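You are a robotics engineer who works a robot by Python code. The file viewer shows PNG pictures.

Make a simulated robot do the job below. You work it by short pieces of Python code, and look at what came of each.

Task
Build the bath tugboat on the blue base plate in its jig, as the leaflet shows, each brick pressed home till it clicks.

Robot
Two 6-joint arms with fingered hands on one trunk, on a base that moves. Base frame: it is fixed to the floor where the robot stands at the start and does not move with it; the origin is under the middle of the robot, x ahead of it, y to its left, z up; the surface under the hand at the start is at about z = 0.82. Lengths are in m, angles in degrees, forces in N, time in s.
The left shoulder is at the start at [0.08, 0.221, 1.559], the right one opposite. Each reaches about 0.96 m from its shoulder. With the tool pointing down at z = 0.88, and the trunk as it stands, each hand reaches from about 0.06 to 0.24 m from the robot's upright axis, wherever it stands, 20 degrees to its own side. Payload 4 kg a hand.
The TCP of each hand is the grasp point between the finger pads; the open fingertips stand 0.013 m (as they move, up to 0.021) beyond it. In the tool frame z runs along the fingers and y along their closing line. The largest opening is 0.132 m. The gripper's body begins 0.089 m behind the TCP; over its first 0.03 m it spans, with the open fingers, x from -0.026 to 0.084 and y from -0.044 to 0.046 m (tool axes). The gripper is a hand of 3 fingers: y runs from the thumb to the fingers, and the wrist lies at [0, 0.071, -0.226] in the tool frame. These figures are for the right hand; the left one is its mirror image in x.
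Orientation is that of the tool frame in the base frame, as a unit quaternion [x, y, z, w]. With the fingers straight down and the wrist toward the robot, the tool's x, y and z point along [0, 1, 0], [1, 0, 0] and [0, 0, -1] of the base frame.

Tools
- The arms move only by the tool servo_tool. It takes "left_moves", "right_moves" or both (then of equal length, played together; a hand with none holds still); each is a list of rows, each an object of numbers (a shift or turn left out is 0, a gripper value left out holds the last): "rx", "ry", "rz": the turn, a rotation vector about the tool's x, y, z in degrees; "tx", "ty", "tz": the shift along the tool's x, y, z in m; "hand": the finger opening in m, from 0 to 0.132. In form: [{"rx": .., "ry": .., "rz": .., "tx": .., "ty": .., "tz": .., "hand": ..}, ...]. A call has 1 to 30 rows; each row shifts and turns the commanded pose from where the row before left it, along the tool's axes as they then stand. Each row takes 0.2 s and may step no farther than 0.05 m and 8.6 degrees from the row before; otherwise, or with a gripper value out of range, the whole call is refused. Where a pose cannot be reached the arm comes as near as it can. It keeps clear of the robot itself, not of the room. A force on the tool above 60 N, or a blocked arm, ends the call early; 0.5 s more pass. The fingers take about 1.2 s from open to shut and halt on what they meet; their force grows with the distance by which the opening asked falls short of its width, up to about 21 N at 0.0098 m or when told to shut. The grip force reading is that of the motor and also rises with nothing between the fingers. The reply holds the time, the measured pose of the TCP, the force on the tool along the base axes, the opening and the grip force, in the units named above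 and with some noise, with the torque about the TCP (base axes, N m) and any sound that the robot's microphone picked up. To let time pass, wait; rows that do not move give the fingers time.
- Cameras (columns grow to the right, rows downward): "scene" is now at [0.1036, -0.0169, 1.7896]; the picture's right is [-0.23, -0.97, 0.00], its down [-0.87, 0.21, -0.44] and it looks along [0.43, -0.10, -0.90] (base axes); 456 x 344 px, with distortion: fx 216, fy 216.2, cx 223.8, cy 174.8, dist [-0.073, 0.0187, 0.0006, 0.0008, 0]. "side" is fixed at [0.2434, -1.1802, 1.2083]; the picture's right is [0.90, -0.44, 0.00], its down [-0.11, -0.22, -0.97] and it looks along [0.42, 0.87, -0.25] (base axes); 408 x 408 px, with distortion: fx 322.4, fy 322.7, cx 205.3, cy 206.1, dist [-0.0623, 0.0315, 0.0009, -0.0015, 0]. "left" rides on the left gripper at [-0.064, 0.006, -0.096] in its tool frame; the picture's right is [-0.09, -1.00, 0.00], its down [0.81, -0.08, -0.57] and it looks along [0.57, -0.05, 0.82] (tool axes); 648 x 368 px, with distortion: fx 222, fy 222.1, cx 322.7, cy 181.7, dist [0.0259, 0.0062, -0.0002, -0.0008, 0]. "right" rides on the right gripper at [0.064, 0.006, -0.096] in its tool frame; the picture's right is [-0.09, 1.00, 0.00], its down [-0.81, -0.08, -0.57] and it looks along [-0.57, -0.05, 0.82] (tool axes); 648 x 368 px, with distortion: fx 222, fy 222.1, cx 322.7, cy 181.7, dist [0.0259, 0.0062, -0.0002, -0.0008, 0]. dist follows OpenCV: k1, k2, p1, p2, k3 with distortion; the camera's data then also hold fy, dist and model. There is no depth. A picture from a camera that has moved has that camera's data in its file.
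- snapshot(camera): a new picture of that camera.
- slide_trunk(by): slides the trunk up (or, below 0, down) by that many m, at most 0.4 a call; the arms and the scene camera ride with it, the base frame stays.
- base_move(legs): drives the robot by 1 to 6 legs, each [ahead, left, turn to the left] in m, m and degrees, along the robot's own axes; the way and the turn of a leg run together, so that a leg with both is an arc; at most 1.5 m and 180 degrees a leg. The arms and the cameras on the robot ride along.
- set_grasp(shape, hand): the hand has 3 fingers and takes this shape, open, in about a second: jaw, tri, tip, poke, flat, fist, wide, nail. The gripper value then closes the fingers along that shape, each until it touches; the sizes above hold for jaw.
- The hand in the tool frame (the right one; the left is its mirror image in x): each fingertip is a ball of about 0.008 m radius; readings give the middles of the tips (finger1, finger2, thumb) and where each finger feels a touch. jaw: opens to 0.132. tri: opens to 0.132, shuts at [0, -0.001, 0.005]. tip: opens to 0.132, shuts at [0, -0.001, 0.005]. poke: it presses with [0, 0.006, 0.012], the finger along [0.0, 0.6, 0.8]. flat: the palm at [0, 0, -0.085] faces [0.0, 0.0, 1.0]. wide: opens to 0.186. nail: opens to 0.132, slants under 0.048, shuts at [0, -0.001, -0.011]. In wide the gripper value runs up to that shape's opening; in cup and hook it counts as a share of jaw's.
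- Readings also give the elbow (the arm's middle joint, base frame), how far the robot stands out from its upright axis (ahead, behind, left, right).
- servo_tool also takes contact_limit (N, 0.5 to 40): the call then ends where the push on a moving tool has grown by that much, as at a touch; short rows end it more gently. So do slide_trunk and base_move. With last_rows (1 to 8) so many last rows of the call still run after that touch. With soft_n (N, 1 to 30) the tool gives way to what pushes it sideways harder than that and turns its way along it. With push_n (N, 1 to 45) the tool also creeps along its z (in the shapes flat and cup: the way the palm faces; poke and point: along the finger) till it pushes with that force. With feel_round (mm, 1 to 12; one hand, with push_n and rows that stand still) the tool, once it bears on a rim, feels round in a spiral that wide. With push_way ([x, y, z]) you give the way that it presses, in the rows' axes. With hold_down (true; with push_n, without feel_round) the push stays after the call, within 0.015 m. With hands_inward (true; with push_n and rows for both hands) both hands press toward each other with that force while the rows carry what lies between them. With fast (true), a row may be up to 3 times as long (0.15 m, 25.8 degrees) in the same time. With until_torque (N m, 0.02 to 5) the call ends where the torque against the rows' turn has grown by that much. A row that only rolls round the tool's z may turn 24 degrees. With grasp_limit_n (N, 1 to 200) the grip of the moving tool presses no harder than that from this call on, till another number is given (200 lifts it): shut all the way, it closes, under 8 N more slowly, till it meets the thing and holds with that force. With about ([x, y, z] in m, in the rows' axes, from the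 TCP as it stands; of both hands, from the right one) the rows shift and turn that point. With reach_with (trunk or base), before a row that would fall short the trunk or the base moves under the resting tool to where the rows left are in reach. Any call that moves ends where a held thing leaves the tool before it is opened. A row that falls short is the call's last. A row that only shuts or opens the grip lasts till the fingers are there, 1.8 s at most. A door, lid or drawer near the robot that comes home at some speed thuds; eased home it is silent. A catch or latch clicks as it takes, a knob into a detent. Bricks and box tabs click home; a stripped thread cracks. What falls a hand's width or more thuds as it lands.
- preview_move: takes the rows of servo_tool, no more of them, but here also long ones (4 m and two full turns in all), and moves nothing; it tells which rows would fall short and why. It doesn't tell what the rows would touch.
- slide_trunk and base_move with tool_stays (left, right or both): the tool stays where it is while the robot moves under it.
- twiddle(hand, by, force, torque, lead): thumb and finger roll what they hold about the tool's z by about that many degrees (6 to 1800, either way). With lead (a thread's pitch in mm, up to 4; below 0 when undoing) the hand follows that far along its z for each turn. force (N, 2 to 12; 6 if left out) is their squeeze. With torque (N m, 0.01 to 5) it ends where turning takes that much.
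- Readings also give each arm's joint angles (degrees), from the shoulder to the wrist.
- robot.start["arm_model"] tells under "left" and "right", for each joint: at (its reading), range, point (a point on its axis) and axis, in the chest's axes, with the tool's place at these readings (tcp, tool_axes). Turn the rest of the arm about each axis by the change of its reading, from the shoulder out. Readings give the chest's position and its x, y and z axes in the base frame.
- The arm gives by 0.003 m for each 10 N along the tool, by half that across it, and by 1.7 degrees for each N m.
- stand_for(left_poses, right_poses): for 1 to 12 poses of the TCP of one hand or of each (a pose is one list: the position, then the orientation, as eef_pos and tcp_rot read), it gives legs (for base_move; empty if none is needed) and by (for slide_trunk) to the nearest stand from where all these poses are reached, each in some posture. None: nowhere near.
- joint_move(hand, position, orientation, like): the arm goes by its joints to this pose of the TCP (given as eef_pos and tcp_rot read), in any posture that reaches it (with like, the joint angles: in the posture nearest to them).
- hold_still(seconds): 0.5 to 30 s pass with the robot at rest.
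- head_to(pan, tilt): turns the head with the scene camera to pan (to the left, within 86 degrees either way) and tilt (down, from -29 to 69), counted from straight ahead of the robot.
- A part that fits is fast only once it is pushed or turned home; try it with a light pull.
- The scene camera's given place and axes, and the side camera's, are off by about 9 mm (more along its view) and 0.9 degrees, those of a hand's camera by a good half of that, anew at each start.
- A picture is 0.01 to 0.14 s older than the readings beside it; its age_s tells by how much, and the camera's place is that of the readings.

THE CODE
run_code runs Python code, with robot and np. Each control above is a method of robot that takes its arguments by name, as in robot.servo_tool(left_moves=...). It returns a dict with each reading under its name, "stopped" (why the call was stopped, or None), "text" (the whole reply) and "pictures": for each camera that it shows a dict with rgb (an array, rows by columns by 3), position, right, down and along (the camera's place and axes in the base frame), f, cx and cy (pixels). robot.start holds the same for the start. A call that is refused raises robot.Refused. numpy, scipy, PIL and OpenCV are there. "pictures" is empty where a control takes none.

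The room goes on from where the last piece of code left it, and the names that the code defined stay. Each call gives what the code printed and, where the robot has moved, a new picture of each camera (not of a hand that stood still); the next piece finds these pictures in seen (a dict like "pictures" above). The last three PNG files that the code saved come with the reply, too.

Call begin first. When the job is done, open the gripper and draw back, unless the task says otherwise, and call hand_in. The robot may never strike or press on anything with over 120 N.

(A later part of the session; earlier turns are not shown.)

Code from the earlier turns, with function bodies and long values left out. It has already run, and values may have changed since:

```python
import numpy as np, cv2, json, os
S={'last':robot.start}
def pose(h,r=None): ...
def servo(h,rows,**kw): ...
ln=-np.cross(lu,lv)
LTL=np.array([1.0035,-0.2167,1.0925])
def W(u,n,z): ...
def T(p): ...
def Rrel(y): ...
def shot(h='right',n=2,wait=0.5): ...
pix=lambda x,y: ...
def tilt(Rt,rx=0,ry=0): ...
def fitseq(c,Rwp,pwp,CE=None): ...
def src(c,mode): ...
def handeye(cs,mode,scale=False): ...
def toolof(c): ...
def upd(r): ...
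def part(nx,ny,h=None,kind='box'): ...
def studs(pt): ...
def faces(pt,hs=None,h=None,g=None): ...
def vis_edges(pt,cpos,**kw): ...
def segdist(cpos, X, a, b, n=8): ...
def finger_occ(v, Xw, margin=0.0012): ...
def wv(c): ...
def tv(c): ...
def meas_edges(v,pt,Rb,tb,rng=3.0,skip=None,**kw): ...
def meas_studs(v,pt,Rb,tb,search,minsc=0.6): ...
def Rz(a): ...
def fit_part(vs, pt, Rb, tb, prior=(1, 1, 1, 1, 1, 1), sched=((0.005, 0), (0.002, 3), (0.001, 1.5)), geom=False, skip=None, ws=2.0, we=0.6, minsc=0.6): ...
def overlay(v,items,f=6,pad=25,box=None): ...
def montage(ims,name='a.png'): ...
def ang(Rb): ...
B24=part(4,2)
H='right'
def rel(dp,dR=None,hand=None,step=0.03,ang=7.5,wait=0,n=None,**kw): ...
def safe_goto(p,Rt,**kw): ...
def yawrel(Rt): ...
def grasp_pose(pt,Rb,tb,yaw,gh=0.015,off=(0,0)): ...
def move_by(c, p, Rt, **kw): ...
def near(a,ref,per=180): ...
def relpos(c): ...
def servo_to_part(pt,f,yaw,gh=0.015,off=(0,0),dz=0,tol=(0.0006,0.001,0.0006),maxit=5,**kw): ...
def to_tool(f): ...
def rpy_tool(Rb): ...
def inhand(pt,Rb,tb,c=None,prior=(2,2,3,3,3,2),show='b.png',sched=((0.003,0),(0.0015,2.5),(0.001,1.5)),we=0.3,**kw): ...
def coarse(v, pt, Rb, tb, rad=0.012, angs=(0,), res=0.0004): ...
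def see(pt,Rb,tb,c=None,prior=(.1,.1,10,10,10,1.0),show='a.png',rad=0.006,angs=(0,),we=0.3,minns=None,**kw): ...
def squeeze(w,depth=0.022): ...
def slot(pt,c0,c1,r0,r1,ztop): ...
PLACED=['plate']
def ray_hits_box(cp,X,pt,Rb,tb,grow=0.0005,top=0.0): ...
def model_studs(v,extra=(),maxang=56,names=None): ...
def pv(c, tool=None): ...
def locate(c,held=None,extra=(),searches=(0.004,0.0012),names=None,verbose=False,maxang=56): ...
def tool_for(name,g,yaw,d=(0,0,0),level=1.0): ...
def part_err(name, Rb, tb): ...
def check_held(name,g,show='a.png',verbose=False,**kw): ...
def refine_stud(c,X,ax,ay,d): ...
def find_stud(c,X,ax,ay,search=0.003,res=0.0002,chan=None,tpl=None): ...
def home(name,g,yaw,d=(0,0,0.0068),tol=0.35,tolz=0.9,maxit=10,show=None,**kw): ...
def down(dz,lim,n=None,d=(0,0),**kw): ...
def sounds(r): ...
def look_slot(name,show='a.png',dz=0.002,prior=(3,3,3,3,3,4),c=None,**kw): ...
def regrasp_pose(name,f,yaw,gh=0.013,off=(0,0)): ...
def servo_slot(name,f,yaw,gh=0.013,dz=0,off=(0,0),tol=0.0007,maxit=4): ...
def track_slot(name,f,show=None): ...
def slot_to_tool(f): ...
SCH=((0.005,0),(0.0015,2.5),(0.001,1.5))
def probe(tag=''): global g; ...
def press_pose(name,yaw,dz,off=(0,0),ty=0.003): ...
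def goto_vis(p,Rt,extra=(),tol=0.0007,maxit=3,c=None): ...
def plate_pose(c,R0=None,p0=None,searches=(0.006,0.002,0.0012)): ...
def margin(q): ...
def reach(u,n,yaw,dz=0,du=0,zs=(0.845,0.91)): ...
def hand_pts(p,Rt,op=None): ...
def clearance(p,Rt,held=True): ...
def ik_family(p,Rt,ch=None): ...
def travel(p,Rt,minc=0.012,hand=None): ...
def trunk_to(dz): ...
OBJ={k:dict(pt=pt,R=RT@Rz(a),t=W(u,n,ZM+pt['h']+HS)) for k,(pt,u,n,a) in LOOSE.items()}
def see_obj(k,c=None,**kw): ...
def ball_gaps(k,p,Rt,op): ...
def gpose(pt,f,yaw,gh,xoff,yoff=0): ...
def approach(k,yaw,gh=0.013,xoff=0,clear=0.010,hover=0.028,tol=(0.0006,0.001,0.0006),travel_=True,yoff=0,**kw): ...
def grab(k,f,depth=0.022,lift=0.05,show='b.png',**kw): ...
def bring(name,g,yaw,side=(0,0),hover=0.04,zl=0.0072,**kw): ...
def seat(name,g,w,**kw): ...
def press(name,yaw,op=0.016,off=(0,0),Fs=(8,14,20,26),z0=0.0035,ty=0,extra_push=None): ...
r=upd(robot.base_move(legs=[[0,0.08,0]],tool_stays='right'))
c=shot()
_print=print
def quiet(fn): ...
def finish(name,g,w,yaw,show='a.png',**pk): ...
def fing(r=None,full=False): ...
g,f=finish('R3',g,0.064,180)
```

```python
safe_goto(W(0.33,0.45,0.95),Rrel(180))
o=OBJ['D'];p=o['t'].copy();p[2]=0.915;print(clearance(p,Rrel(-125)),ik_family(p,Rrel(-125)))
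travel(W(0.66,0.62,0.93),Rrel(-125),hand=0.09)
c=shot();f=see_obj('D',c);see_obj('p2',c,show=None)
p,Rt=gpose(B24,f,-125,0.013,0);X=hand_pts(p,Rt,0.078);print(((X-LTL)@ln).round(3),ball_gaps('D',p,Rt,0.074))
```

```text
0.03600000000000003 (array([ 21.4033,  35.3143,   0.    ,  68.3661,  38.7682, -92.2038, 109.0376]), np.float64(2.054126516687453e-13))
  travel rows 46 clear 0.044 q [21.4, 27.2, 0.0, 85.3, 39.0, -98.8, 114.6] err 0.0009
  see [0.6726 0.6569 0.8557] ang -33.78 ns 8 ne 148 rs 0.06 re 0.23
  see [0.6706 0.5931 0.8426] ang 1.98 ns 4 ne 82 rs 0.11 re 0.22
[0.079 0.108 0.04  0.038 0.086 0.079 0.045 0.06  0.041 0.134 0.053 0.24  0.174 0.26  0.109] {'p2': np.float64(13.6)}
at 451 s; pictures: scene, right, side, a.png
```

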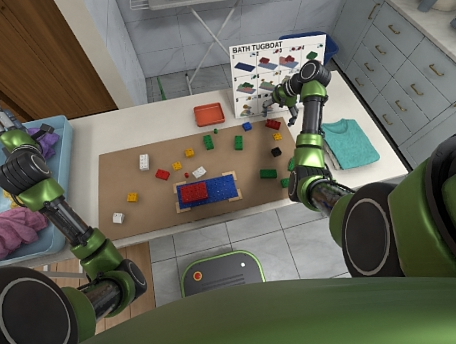

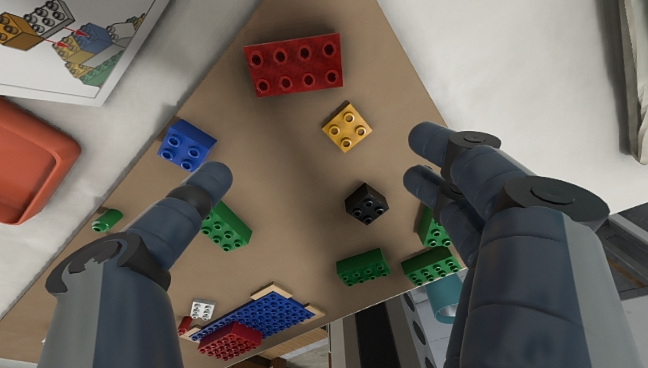

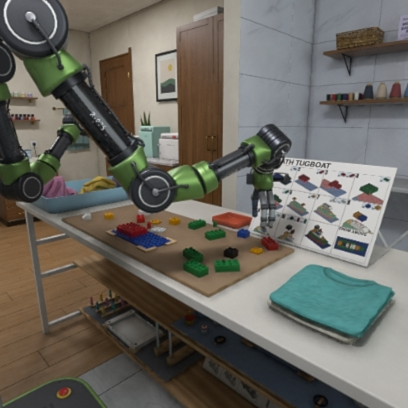

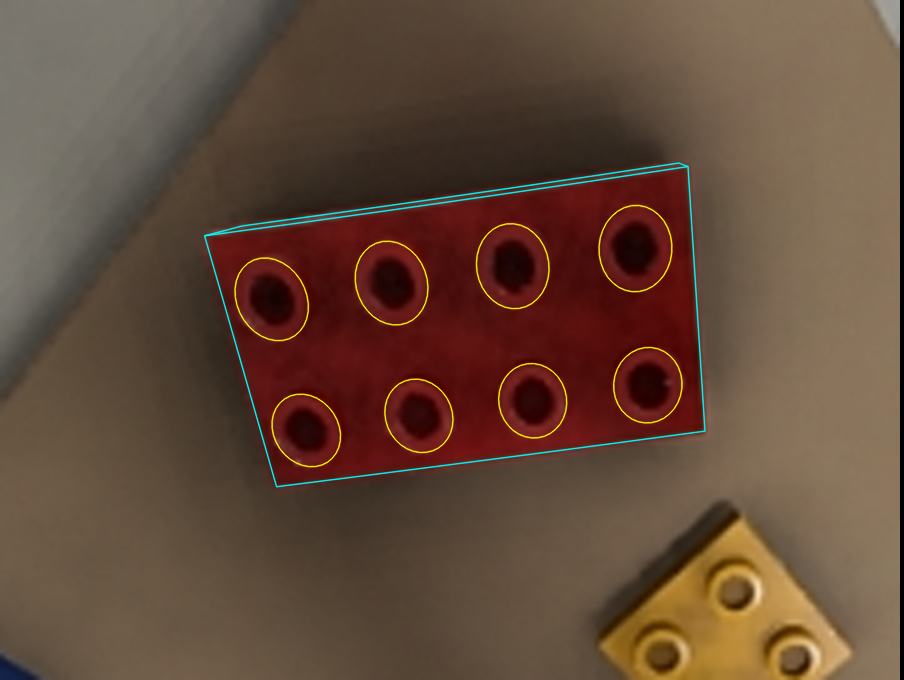

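```python
f=quiet(approach)('D',-125,xoff=-0.0008,travel_=False)
g=quiet(grab)('D',f,show=None)
safe_goto(W(0.62,0.58,0.95),Rrel(-125))
travel(W(0.36,0.44,0.95),Rrel(180))
g=quiet(bring)('R4',g,180,side=(0.003,0))
g=quiet(home)('R4',g,180,d=(0.0002,0,0.0068),show='a.png')
```

```text
yaw -123.8 w 0.064 gaps {'p2': np.float64(14.3)}
  err mm [ 0.75 -0.49  0.03] deg [-0.11 -0.1   0.26]
  see [0.6728 0.6568 0.8554] ang -33.91 ns 8 ne 152 rs 0.07 re 0.32
  err mm [-0.46  0.08  0.14] deg [ 0.03  0.41 -0.13]
  inhand mm [-1.28  2.16 -5.07] rpy [ 1.43 -0.15 90.36] ns 8 ne 117 rs 0.08 re 0.18 sd [0.25 0.21 0.15 0.08 0.03 0.11]
  inhand mm [-1.32  2.16 -4.99] rpy [ 1.4  -0.22 90.33] ns 8 ne 117 rs 0.06 re 0.16 sd [0.24 0.2  0.15 0.08 0.03 0.11]
   open 0.0523 gf 20.4 y [ 35.   34.8 -33.3] z [4.4 4.3 3.4] F [-0.09, -0.2, -0.34] touch
  travel rows 46 clear 0.062 q [-29.0, -0.7, 0.0, 127.3, -18.0, -89.9, -157.4] err 0.0011
  travel rows 4 clear 0.012 q [-34.0, -5.1, 0.0, 122.5, -20.7, -84.3, -150.3] err 0.0008
   R4 off slot mm [ 3.19  0.94 27.82] deg [0.27 0.02 0.11] n 34 F [0.22, 0.1, -0.04]
  inhand mm [-1.04  2.3  -5.04] rpy [ 1.63 -0.32 90.48] ns 8 ne 119 rs 0.08 re 0.1 sd [0.24 0.2  0.15 0.07 0.03 0.11]
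   R4 off slot mm [ 3.48 -0.49  7.19] deg [-0.34  0.07 -0.44] n 26 F [-0.03, 0.18, -0.14]
  inhand mm [-1.03  2.29 -5.07] rpy [ 1.55 -0.28 90.42] ns 8 ne 118 rs 0.07 re 0.1 sd [0.24 0.2  0.15 0.07 0.03 0.11]
   R4 off slot mm [-0.11  0.28  6.72] deg [ 0.04 -0.11  0.11] n 30 F [0.08, -0.11, -0.02]
at 487 s; pictures: scene, right, side, a.png
```

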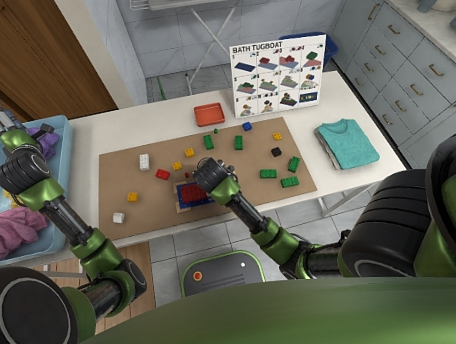

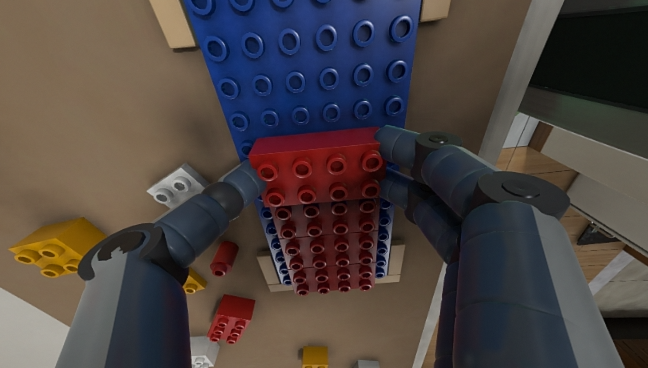

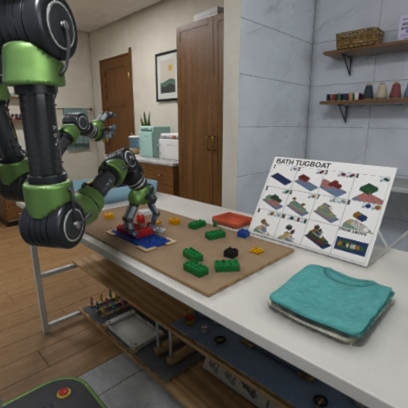

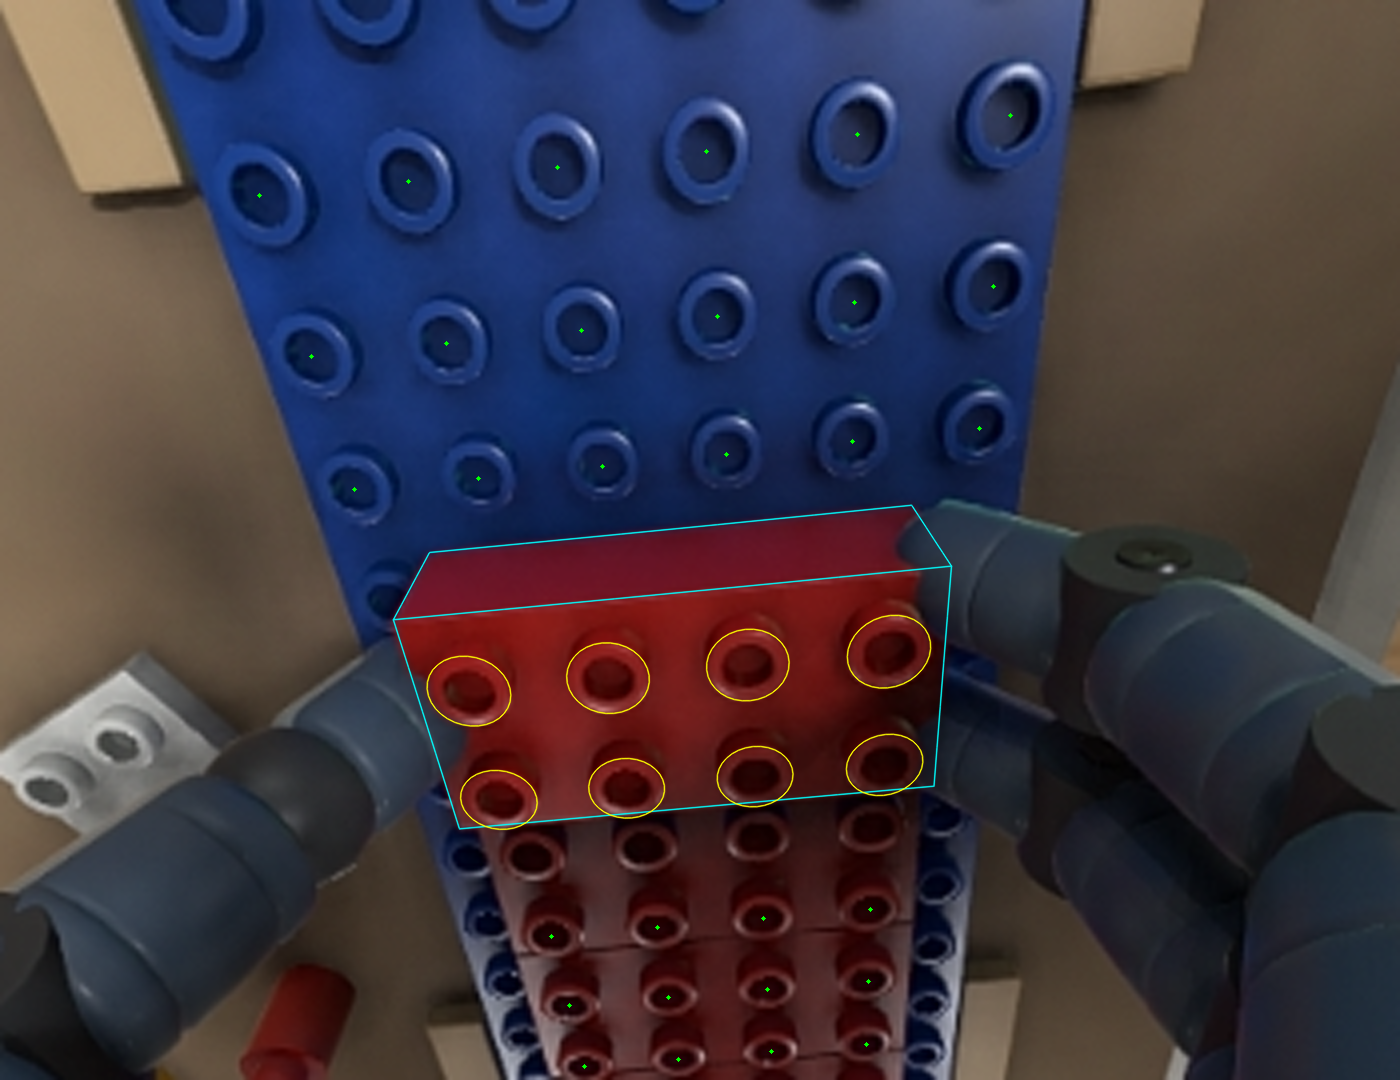

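```python
g,f=finish('R4',g,0.064,180)
if 'R4' in PLACED:
    rel([0,0,-0.03])
    f=quiet(approach)('r23',145,angs=(-20,-15,-10,-5,0,5,10,15,20))
    g=grab('r23',f)
```

```text
down 0.004516100426796878 F [2.2, -3.2, 4.0] z 0.8612 free
  inhand mm [-0.97  1.69 -5.11] rpy [ 1.56 -0.97 90.57] ns 8 ne 117 rs 0.1 re 0.12 sd [0.27 0.21 0.15 0.08 0.03 0.11]
   R4 off slot mm [0.14 1.57 4.03] deg [-0.04  0.54  0.06] n 30 F [1.54, -2.51, 3.16]
   open 0.0529 gf 20.4 y [ 35.   34.8 -33.3] z [4.4 4.3 3.4] F [1.54, -2.51, 3.16] 
NOT IN LEAD-IN
NOT READY TO PRESS
at 489 s; pictures: scene, side
```

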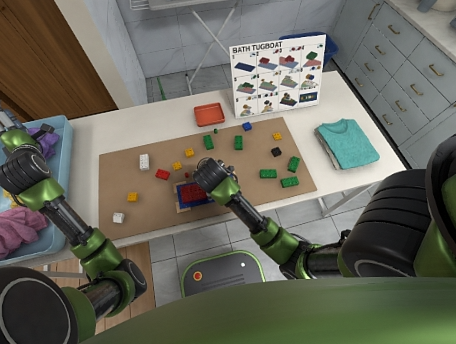

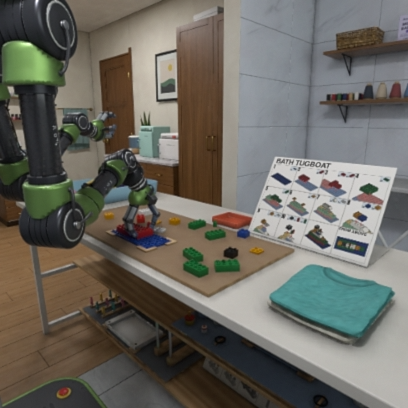

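```python
def seat(name,g,w,openby=0.014,zin=3.9,lim=3,**kw):
    for it in range(5):
        d,rv=g['err']
        if d[2]>5.2:
            if np.abs(d[:2]).max()>0.5: g=home(name,g,yawrel(toolof(g['c'])[1]),d=(0,0,0.0062),tol=0.4,sched=SCH,**kw);d,rv=g['err']
            down(d[2]/1000-0.0025,lim,d=-d[:2]/1000)
        elif d[2]>zin or np.abs(d[:2]).max()>0.8:
            F=S['last']['right_mean force'][2]
            down(0.0008 if F<2 else 0.0,8,d=-d[:2]/1000,n=2)
        else: break
        g=check_held(name,g,show=None,sched=SCH,**kw);fing()
    d,rv=g['err']
    if d[2]>zin or np.abs(d[:2]).max()>0.8: print('NOT IN LEAD-IN');return g,None
    servo(H,[{'hand':w+openby},{},{}])
    f=look_slot(name,dz=0.003,show=None,**kw)
    rel([0,0,-0.026],step=0.009)
    return g,f
g,f=finish('R4',g,0.064,180)
```

```text
down 0.0 F [0.6, -2.9, 3.4] z 0.8605 free
  inhand mm [ 0.19  1.82 -3.19] rpy [ 1.63 -3.05 90.83] ns 8 ne 122 rs 0.07 re 0.12 sd [0.26 0.21 0.14 0.07 0.03 0.12]
   R4 off slot mm [-0.26  0.13  3.02] deg [ 0.02  2.64 -0.07] n 30 F [0.04, -2.64, 5.74]
   open 0.0529 gf 20.8 y [ 35.9  34.8 -33.3] z [4.8 4.3 3.4] F [0.04, -2.64, 5.74] touch
   R4 lies mm [-0.15 -0.03  3.13] deg [-0.81  4.57  0.12] ns 8 ne 163 rs 0.12 nloc 30
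  at [ 0.25 -0.14 -0.38] True
  push 8 {} z 3.3
   open 0.0162 gf 0.0 y [ 15.2  15.  -16.6] z [5.4 5.  4.5] F [-0.38, -0.04, 4.78] touch
  push 14 {} z -2.1
   open 0.0163 gf 0.0 y [ 15.2  15.  -16.6] z [5.4 5.  4.5] F [-1.23, -1.01, 11.74] touch
   SOUND 502.9 heard click
  push 20 {'heard': 'click'} z -1.4
   open 0.0147 gf 0.0 y [ 13.8  14.6 -16.6] z [5.  5.3 4.5] F [-1.14, -2.67, 18.96] touch
   open 0.0155 gf 0.0 y [ 16.7  17.  -17. ] z [4.5 4.4 4.7] F [0.5, 1.4, 6.0] touch
   R4 lies mm [-0.11 -0.03  0.17] deg [ 0.12  0.5  -0.03] ns 8 ne 171 rs 0.08 nloc 42
R4 clicked
at 507 s; pictures: scene, right, side, a.png
```

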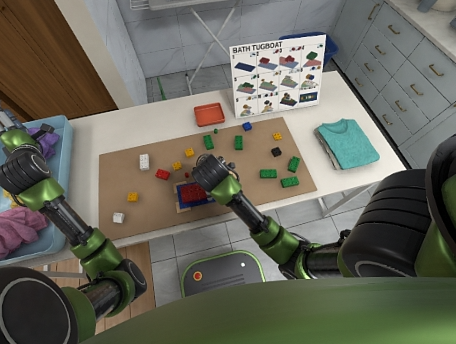

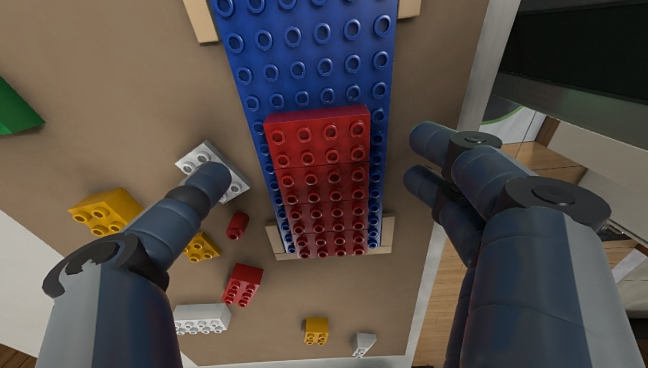

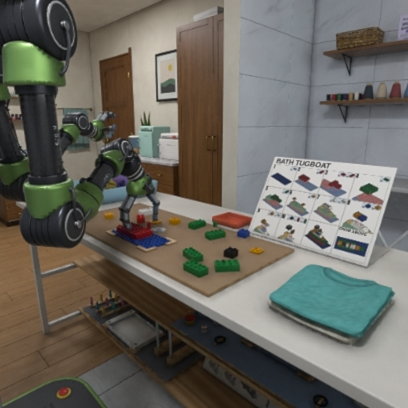

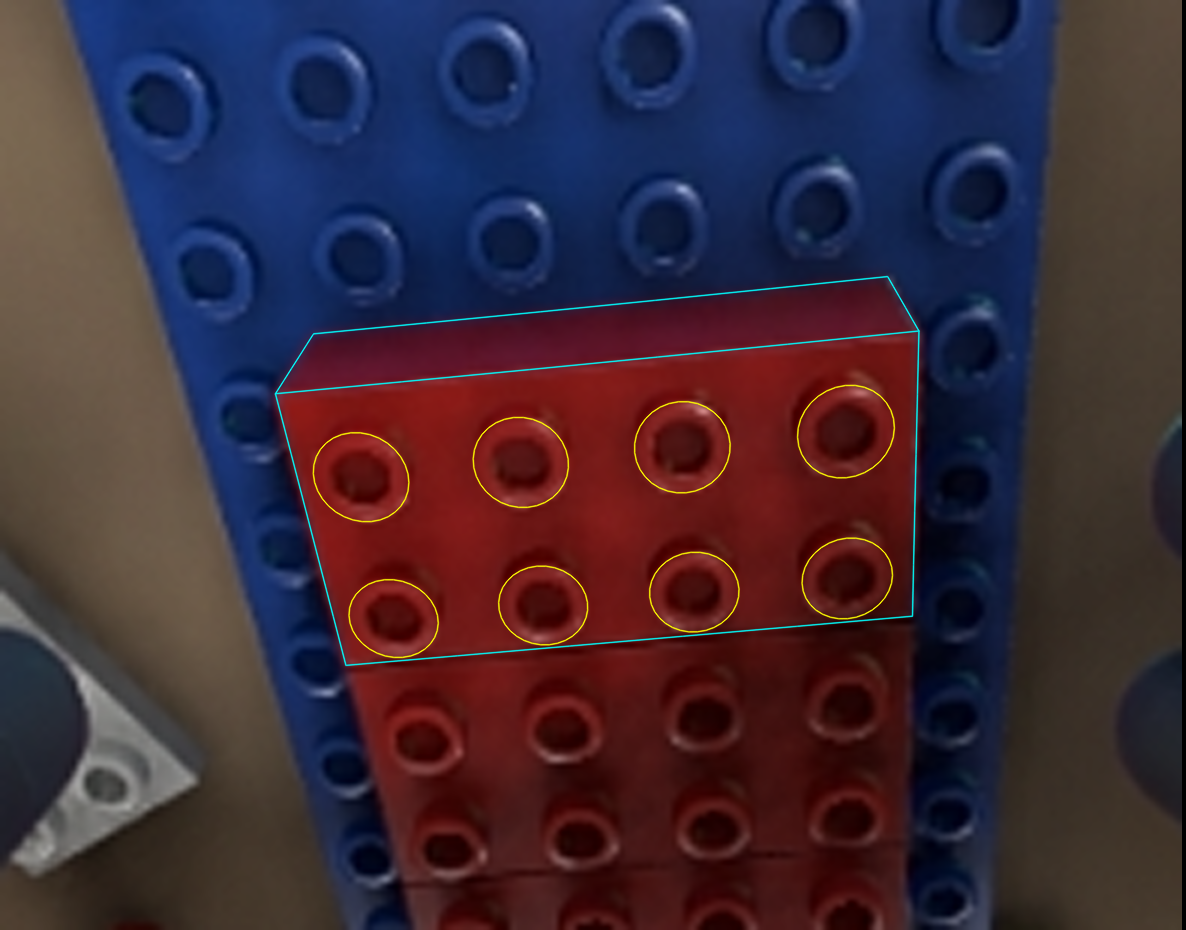

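```python
rel([0,0,-0.03])
f=quiet(approach)('r23',145,xoff=-0.001,angs=(-20,-15,-10,-5,0,5,10,15,20))
g=grab('r23',f)
```

```text
travel rows 8 clear 0.026 q [-46.3, 28.7, 0.0, 78.4, -39.4, -96.4, -108.5] err 0.0029
  yaw 148.6 w 0.032 gaps {}
  err mm [-1.11  0.68 28.75] deg [ 0.03 -0.32  0.15]
  see [0.1616 0.5217 0.8566] ang -31.53 ns 6 ne 132 rs 0.07 re 0.23
  err mm [-0.56 -0.93 -0.56] deg [0.18 0.08 0.2 ]
   open 0.0237 gf 20.9 y [ 19.9  18.4 -17. ] z [4.9 4.4 2.5] F [-0.02, -0.02, 1.24] touch
  inhand mm [-1.76  1.95 -6.54] rpy [ 1.9  -0.08 -0.51] ns 6 ne 96 rs 0.05 re 0.14 sd [0.3  0.2  0.12 0.1  0.03 0.16]
  inhand mm [-1.82  1.92 -6.44] rpy [ 2.05 -0.08 -0.42] ns 6 ne 96 rs 0.06 re 0.2 sd [0.3  0.2  0.12 0.1  0.03 0.16]
   open 0.0238 gf 21.1 y [ 19.9  18.4 -17. ] z [4.9 4.4 3.3] F [0.64, -0.01, 0.07] touch
at 521 s; pictures: scene, right, side, b.png
```

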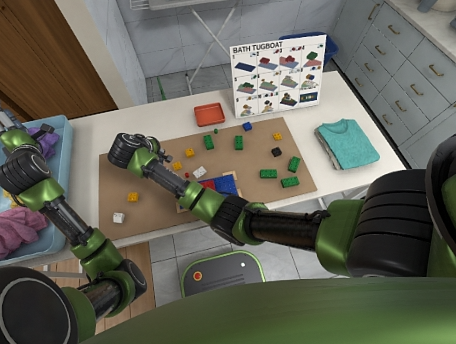

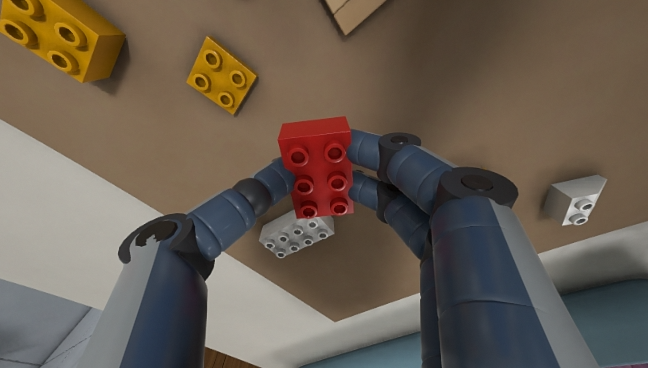

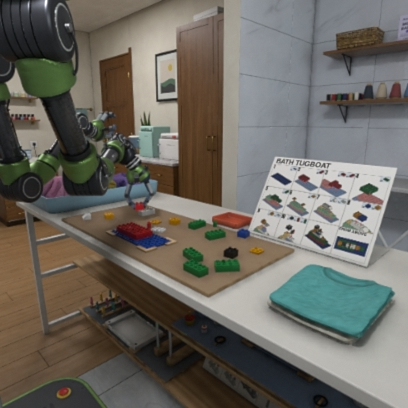

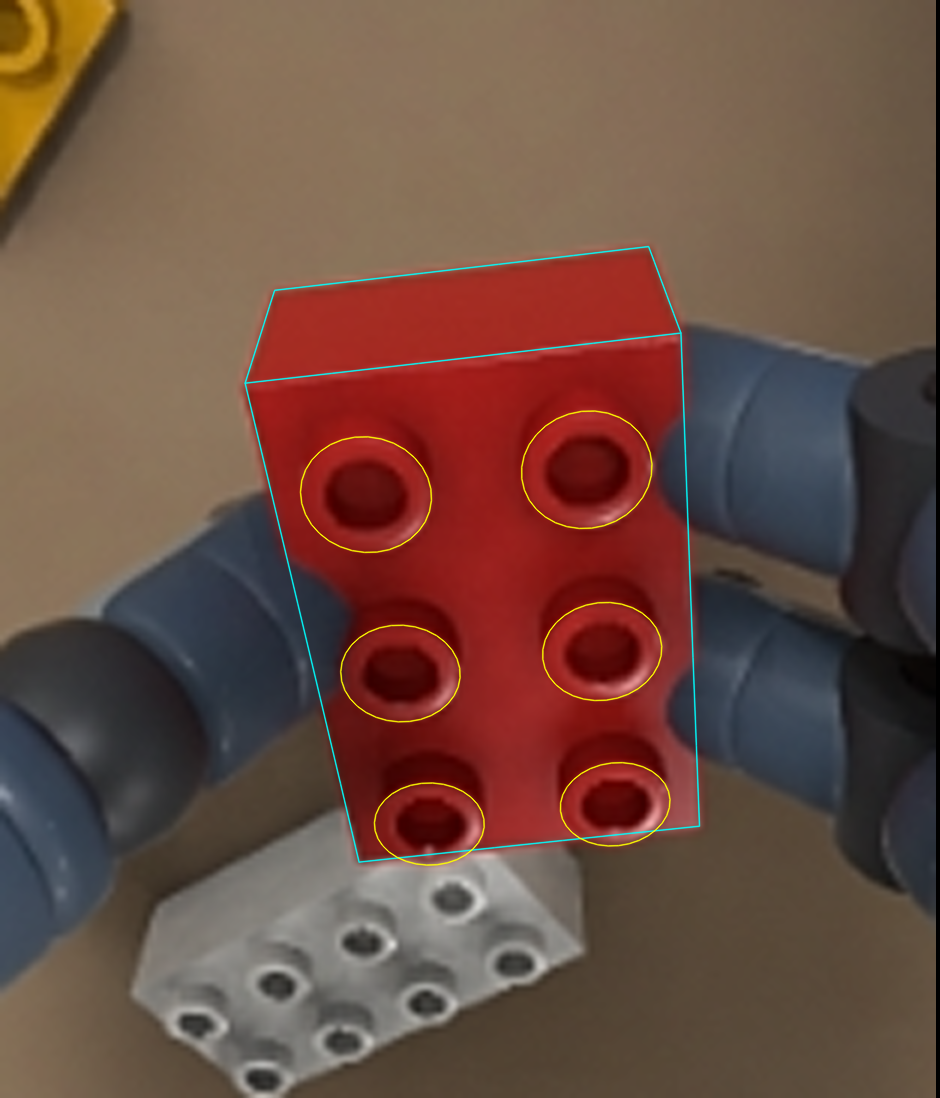

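```python
g=quiet(bring)('R5',g,180,side=(0.003,0))
g=quiet(home)('R5',g,180,d=(0.0002,0,0.0065),show='a.png')
```

```text
travel rows 10 clear 0.011 q [-27.8, -8.0, 0.0, 125.1, -17.6, -82.9, -154.6] err 0.0012
   R5 off slot mm [ 2.48 -0.13 27.49] deg [ 0.2   0.3  -0.07] n 27 F [0.1, -0.41, -0.07]
  inhand mm [-1.54  1.27 -6.68] rpy [ 0.93  0.23 -0.23] ns 6 ne 96 rs 0.08 re 0.22 sd [0.31 0.21 0.12 0.1  0.03 0.16]
   R5 off slot mm [ 2.44 -1.04  7.86] deg [ 0.19  0.22 -0.07] n 22 F [0.28, -0.06, -0.2]
  inhand mm [-1.55  1.27 -6.66] rpy [ 1.    0.2  -0.25] ns 6 ne 96 rs 0.08 re 0.22 sd [0.31 0.21 0.12 0.1  0.03 0.16]
   R5 off slot mm [0.01 0.33 6.29] deg [ 0.22  0.24 -0.07] n 22 F [0.27, -0.19, 0.03]
at 531 s; pictures: scene, right, side, a.png
```

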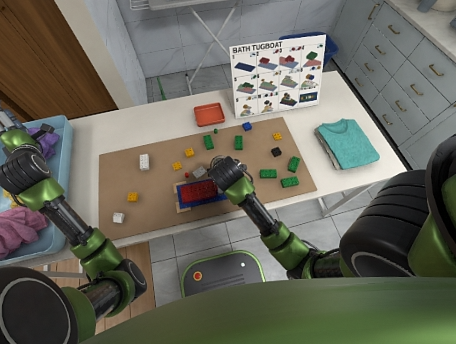

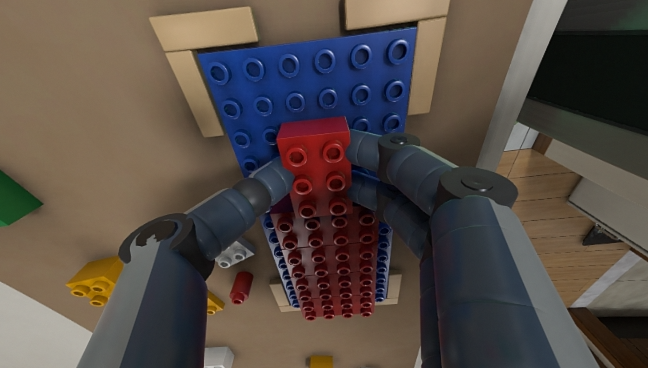

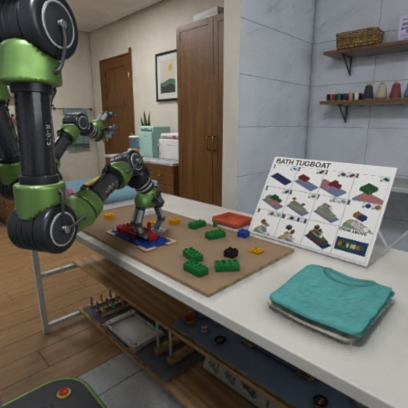

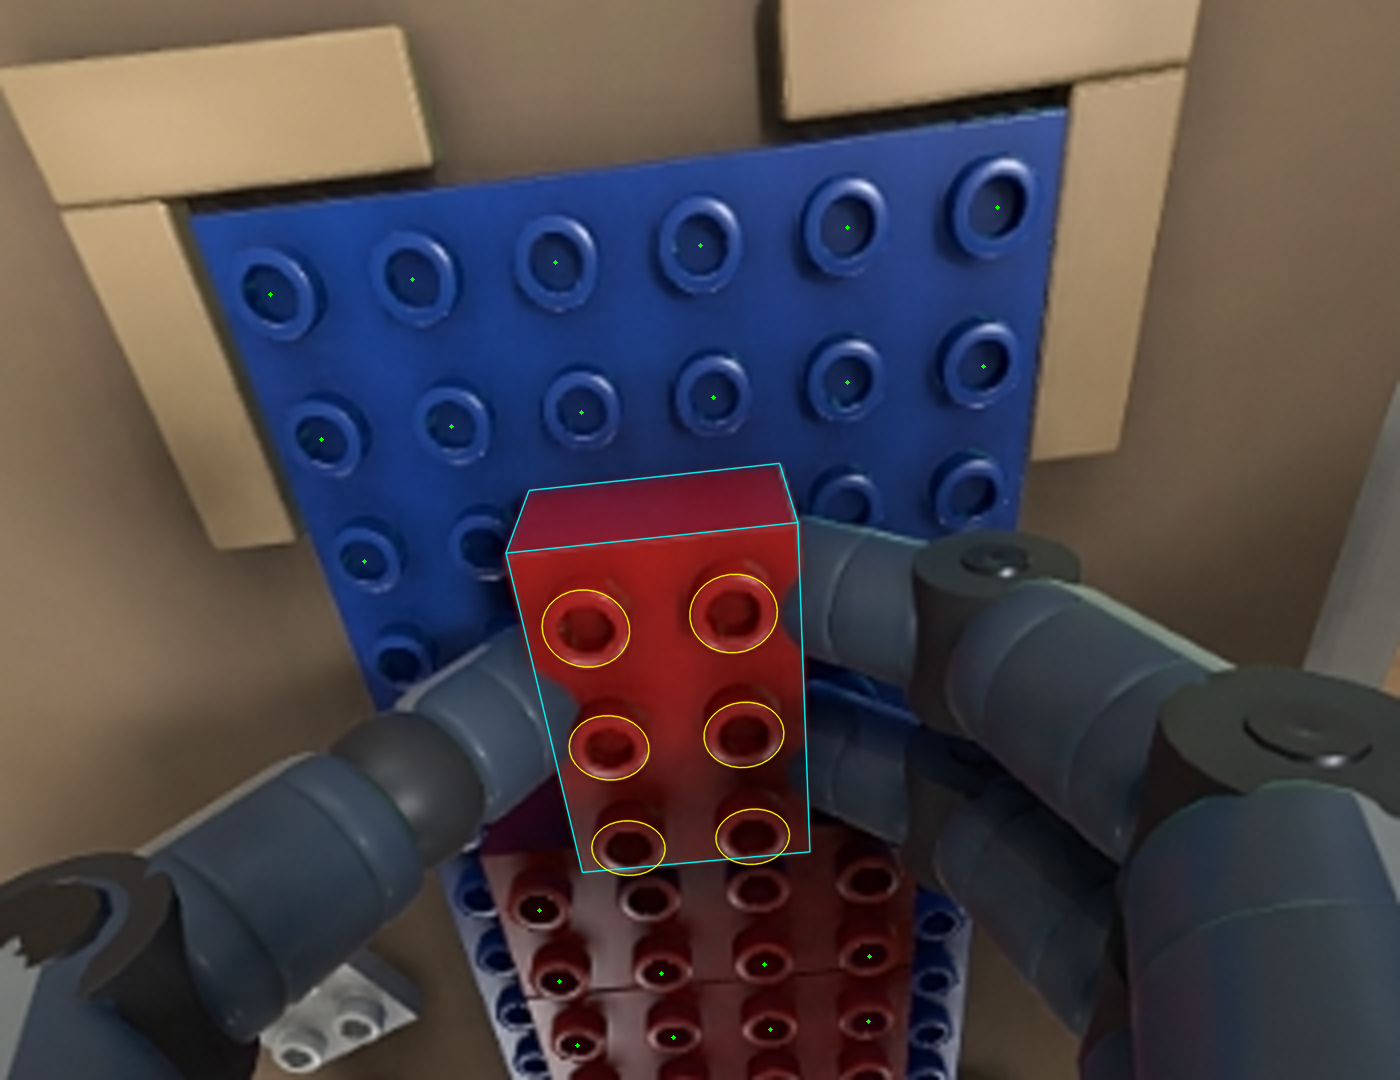

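```python
g,f=finish('R5',g,0.032,180,op=0.004)
```

```text
down 0.003794438156673722 F [-0.6, -0.1, 1.8] z 0.8589 free
  inhand mm [-1.65  1.71 -6.65] rpy [ 1.64 -0.08  0.1 ] ns 6 ne 95 rs 0.05 re 0.18 sd [0.31 0.21 0.12 0.1  0.03 0.16]
   R5 off slot mm [-0.15  0.67  4.05] deg [ 0.77  0.53 -0.44] n 23 F [-1.41, 0.14, 1.56]
   open 0.0228 gf 20.5 y [ 18.7  18.4 -17. ] z [5.  4.4 3.3] F [-1.41, 0.14, 1.56] touch
  down 0.0008 F [-1.3, -0.3, 1.7] z 0.8584 free
  inhand mm [-1.68  1.78 -6.69] rpy [ 1.89 -0.17 -0.14] ns 6 ne 96 rs 0.08 re 0.18 sd [0.31 0.21 0.13 0.1  0.03 0.16]
   R5 off slot mm [-0.15  0.14  3.48] deg [ 1.07  0.59 -0.21] n 22 F [-1.04, 0.02, 2.66]
   open 0.0228 gf 20.7 y [ 18.7  18.4 -17. ] z [5.  4.4 3.3] F [-1.04, 0.02, 2.66] touch
   R5 lies mm [-0.01 -0.02  3.61] deg [ 0.61  0.44 -0.21] ns 6 ne 130 rs 0.14 nloc 23
  at [-0.25  0.02  0.51] True
  push 8 {} z 6.0
   open 0.005 gf 0.1 y [ 10.4  10.3 -10.2] z [4.9 4.8 4.3] F [0.45, 0.13, 6.45] touch
  push 14 {} z 5.6
   open 0.0034 gf 0.1 y [  9.2  10.3 -10.2] z [4.5 4.8 4.3] F [-0.23, -0.88, 12.86] touch
   SOUND 545.9 heard click
  push 20 {'heard': 'click'} z 2.2
   open 0.0044 gf 0.1 y [ 10.6  10.3 -10.2] z [5.2 4.8 4.3] F [-1.51, -1.84, 16.52] touch
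   open 0.0028 gf 0.0 y [ 10.6  10.  -10.2] z [5.2 5.6 4.3] F [-0.9, 0.0, 2.4] touch
   R5 lies mm [-0.05  0.15  0.08] deg [ 0.37  0.11 -0.02] ns 6 ne 136 rs 0.06 nloc 49
R5 clicked
at 551 s; pictures: scene, right, side, a.png
```

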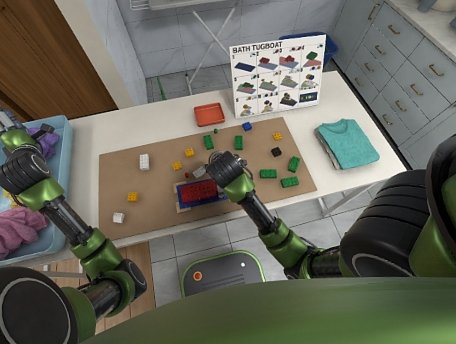

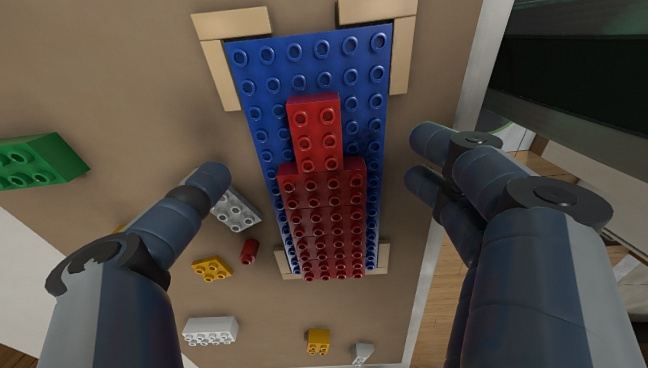

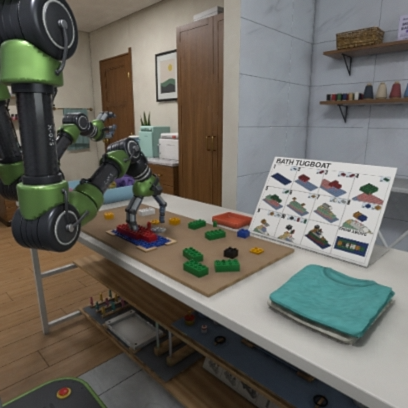

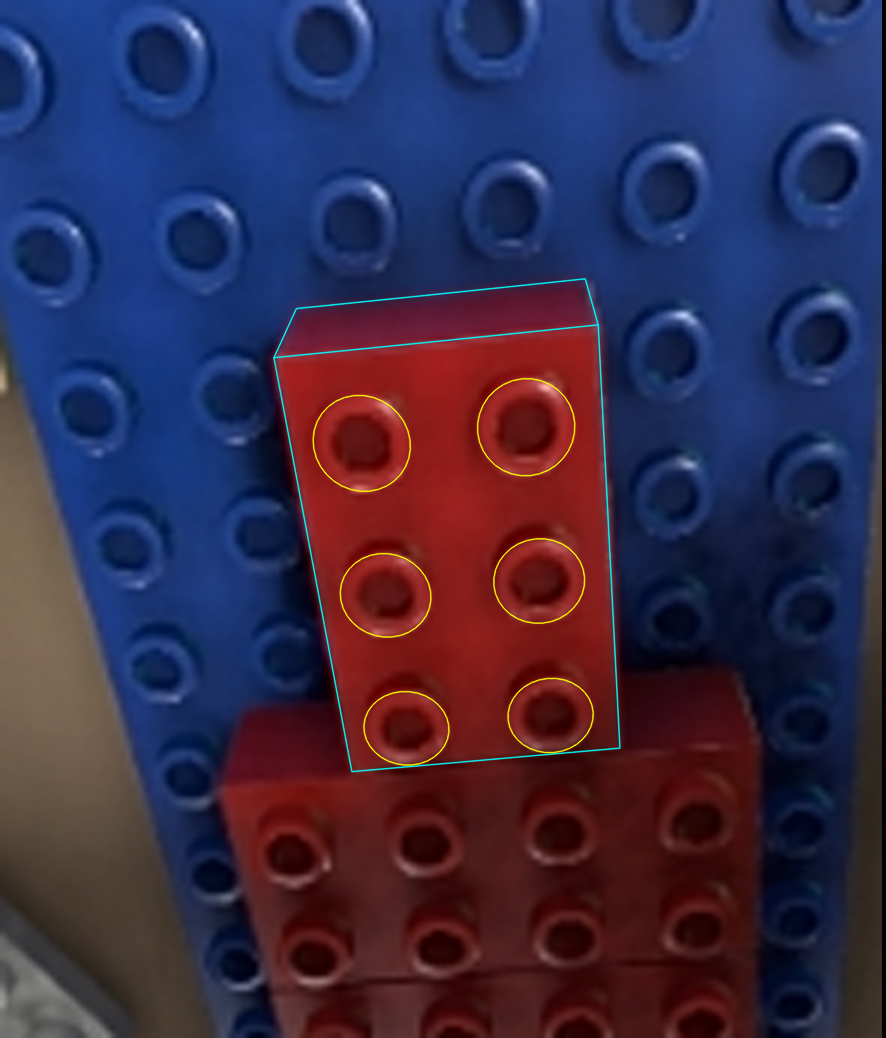

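```python
for dz in (0.02,-0.04,-0.1,-0.18):
    print(dz,[reach(u,n,y,dz,-0.08,zs) for (u,n,y,zs) in [(0.574,0.429,-102,(0.845,0.91)),(0.574,0.429,78,(0.845,0.91)),(0.644,0.375,-90,(0.845,0.91)),(0.644,0.375,90,(0.845,0.91)),(0.255,0.398,-90,(0.87,0.93)),(0.255,0.43,-90,(0.87,0.93))]])
```

```text
0.02 [(17, -102), (28, 78), (4, -90), (44, 90), (38, -90), (37, -90)]
-0.04 [(9, -102), (20, 78), (-1, -90), (36, 90), (30, -90), (30, -90)]
-0.1 [(2, -102), (12, 78), (-1, -90), (26, 90), (22, -90), (22, -90)]
-0.18 [(-1, -102), (2, 78), (-1, -90), (16, 90), (11, -90), (11, -90)]
at 551 s; pictures: none, as the robot has not moved
```

```python
rel([0,0,-0.04]);trunk_to(0.0)
travel(W(0.574,0.44,0.94),Rrel(-102),hand=0.09)
f=quiet(approach)('gc',-102,xoff=0)
g=quiet(grab)('gc',f,show=None)
rel([0,0,-0.03])
g=quiet(bring)('G1',g,-90,side=(0,0))
g=quiet(home)('G1',g,-90,d=(0,0,0.0065),show='a.png')
```

```text
trunk [0.0965, -0.2817, 1.5576] None [0.3735 0.4139 0.9379]
  travel rows 44 clear 0.046 q [19.6, -2.3, 0.0, 96.0, 40.0, -97.9, 86.2] err 0.001
  travel rows 2 clear 0.026 q [20.1, -3.4, 0.0, 91.3, 39.6, -93.7, 82.4] err 0.0022
  yaw -103.2 w 0.064 gaps {'ge': np.float64(5.5)}
  err mm [ 0.95 -0.68 28.37] deg [ 0.13 -0.28  0.43]
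  see [0.5704 0.4256 0.856 ] ang -13.08 ns 8 ne 149 rs 0.09 re 0.33
  err mm [-0.02  0.09  0.26] deg [ 0.05 -0.11 -0.16]
  inhand mm [-0.1   1.35 -6.35] rpy [ 0.77 -0.31 90.11] ns 8 ne 129 rs 0.09 re 0.18 sd [0.24 0.23 0.15 0.07 0.03 0.11]
  inhand mm [-0.1   1.35 -6.35] rpy [ 0.87 -0.39 90.18] ns 8 ne 131 rs 0.1 re 0.22 sd [0.24 0.21 0.14 0.07 0.03 0.11]
   open 0.0579 gf 20.7 y [ 37.6  37.5 -37.6] z [5.  4.8 3.2] F [0.06, 0.38, -0.53] touch
  travel rows 11 clear 0.03 q [-32.3, -1.0, 0.0, 90.5, 34.7, -69.4, 115.8] err 0.0029
   G1 off slot mm [-0.74  0.76 27.42] deg [-0.32  0.1  -0.06] n 38 F [0.17, -0.21, -0.04]
  inhand mm [ 0.07  1.11 -6.33] rpy [ 0.63 -0.35 90.27] ns 8 ne 130 rs 0.07 re 0.22 sd [0.24 0.2  0.15 0.07 0.03 0.11]
   G1 off slot mm [0.95 0.51 6.75] deg [ 0.17 -0.11 -0.09] n 32 F [-0.13, -0.23, -0.01]
   G1 off slot mm [ 0.41 -0.52  6.14] deg [ 0.1  -0.1  -0.09] n 32 F [0.13, 0.12, -0.27]
  inhand mm [ 0.05  1.1  -6.3 ] rpy [ 0.57 -0.38 90.19] ns 8 ne 130 rs 0.07 re 0.21 sd [0.24 0.2  0.15 0.07 0.03 0.11]
   G1 off slot mm [-0.04 -0.1   6.82] deg [ 0.13 -0.14 -0.01] n 32 F [0.12, -0.24, 0.06]
at 597 s; pictures: scene, right, left, side, a.png
```

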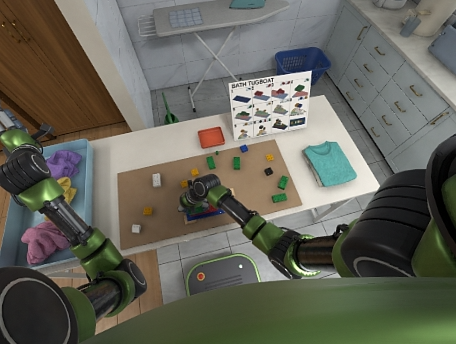

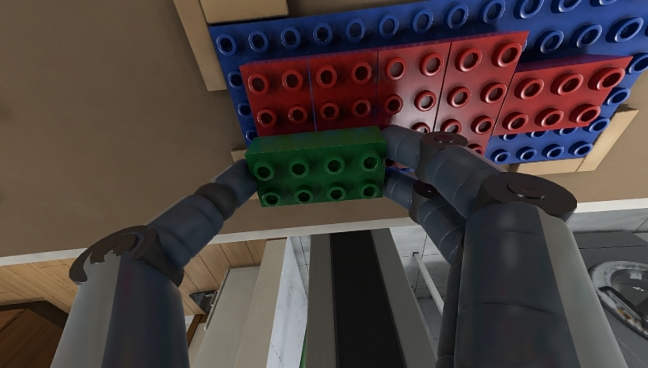

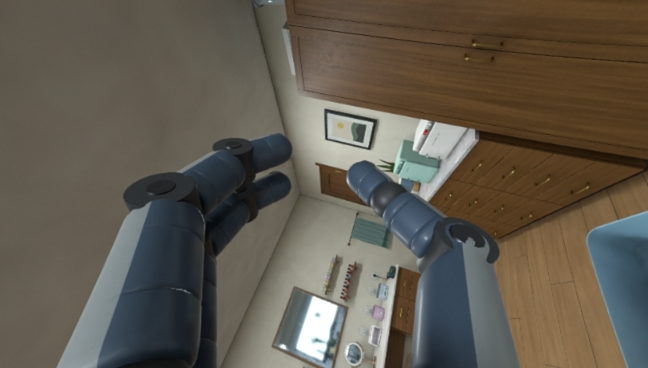

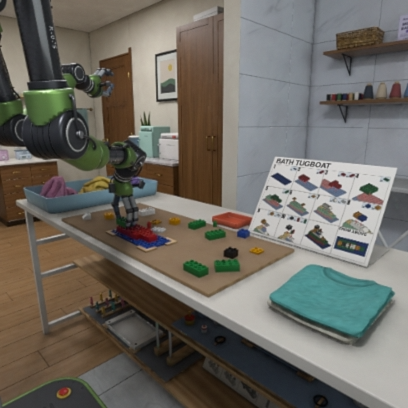

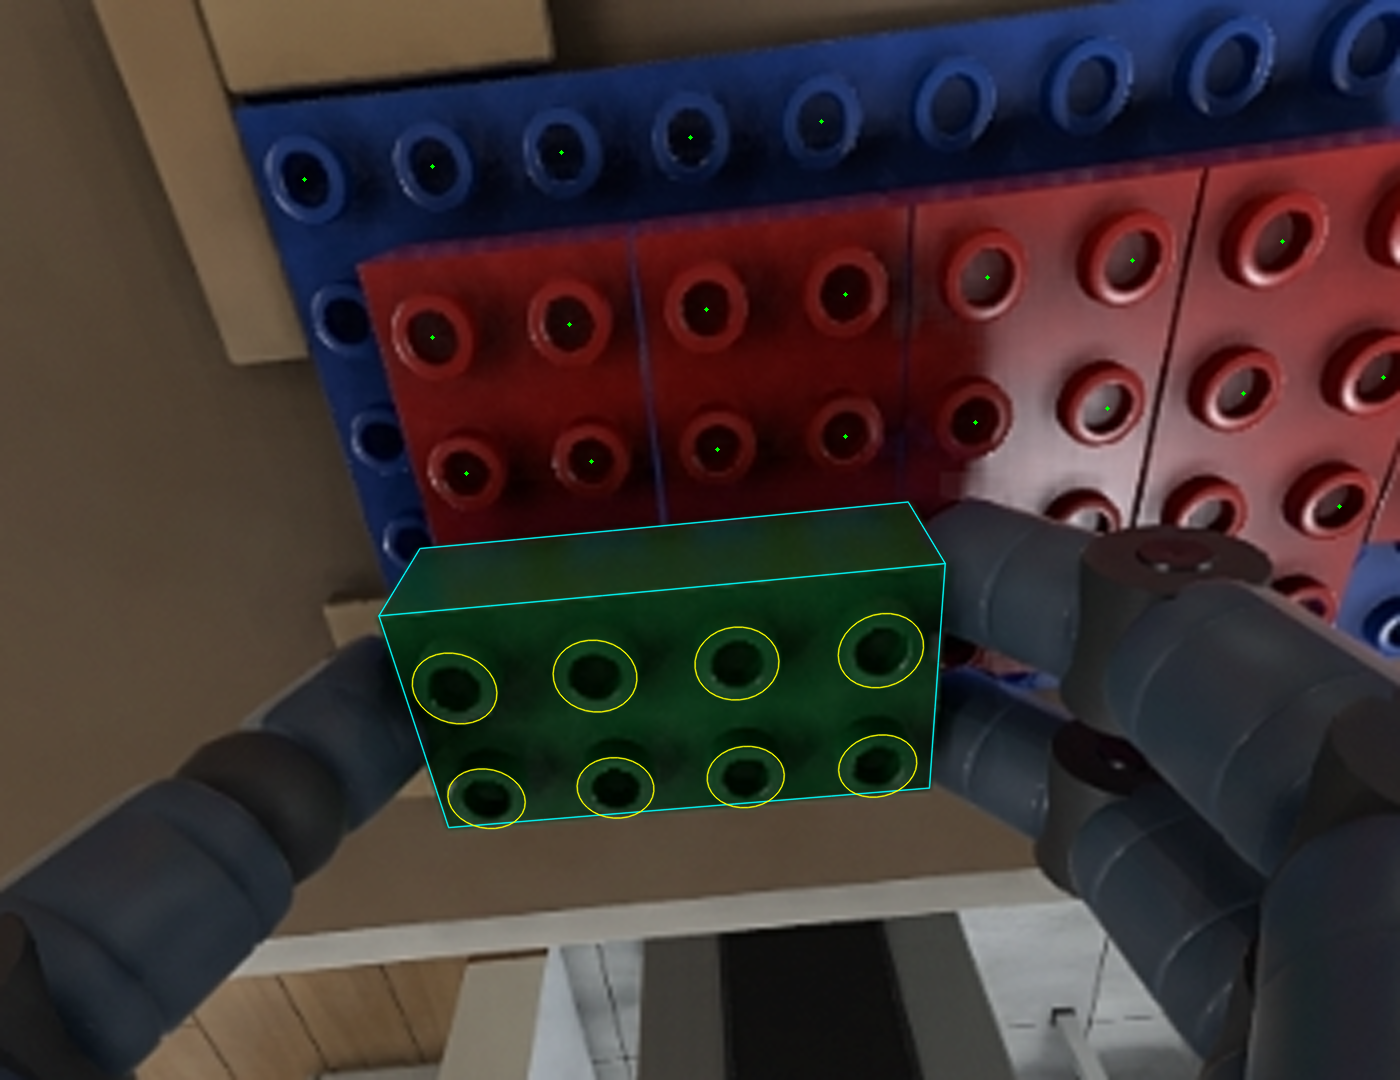

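```python
g,f=finish('G1',g,0.064,-90)
```

```text
down 0.004316481461092656 F [-0.1, -0.6, -0.8] z 0.8793 stop
  inhand mm [ 0.16  1.08 -6.33] rpy [ 0.57 -0.77 90.21] ns 8 ne 129 rs 0.07 re 0.2 sd [0.24 0.2  0.14 0.07 0.03 0.11]
   G1 off slot mm [-0.07 -0.31  3.4 ] deg [-0.26 -0.15 -0.04] n 31 F [0.0, 0.14, -0.68]
   open 0.0579 gf 21.0 y [ 37.6  37.5 -36.9] z [5.  4.8 4.9] F [0.0, 0.14, -0.68] touch
   G1 lies mm [-0.03 -0.18  3.62] deg [-0.23 -0.39  0.01] ns 8 ne 156 rs 0.1 nloc 30
  at [ 0.23 -0.66  0.36] True
  push 8 {} z 3.7
   open 0.0148 gf 0.1 y [ 15.2  15.2 -17.3] z [5.2 5.2 3.3] F [-0.69, -1.35, 5.86] touch
  push 14 {} z 3.3
   open 0.0164 gf 0.0 y [ 16.3  15.2 -17.3] z [5.3 5.2 3.3] F [-1.21, -3.1, 12.81] touch
  push 20 {} z 2.1
   open 0.0153 gf 0.1 y [ 16.5  15.2 -17.3] z [5.9 5.2 3.3] F [-0.84, -4.52, 18.52] touch
   SOUND 614.0 heard click
  push 26 {'heard': 'click'} z -3.4
   open 0.0182 gf 4.3 y [ 15.9  15.4 -15.6] z [4. 4. 3.] F [-2.46, -5.09, 22.69] touch
   open 0.0141 gf 1.2 y [ 14.6  13.3 -13.3] z [4.8 4.8 2.6] F [-0.1, -1.7, 5.3] touch
   G1 lies mm [ 0.01 -0.31 -0.12] deg [-0.62 -0.    0.09] ns 8 ne 166 rs 0.09 nloc 31
G1 clicked
at 618 s; pictures: scene, right, side, a.png
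```

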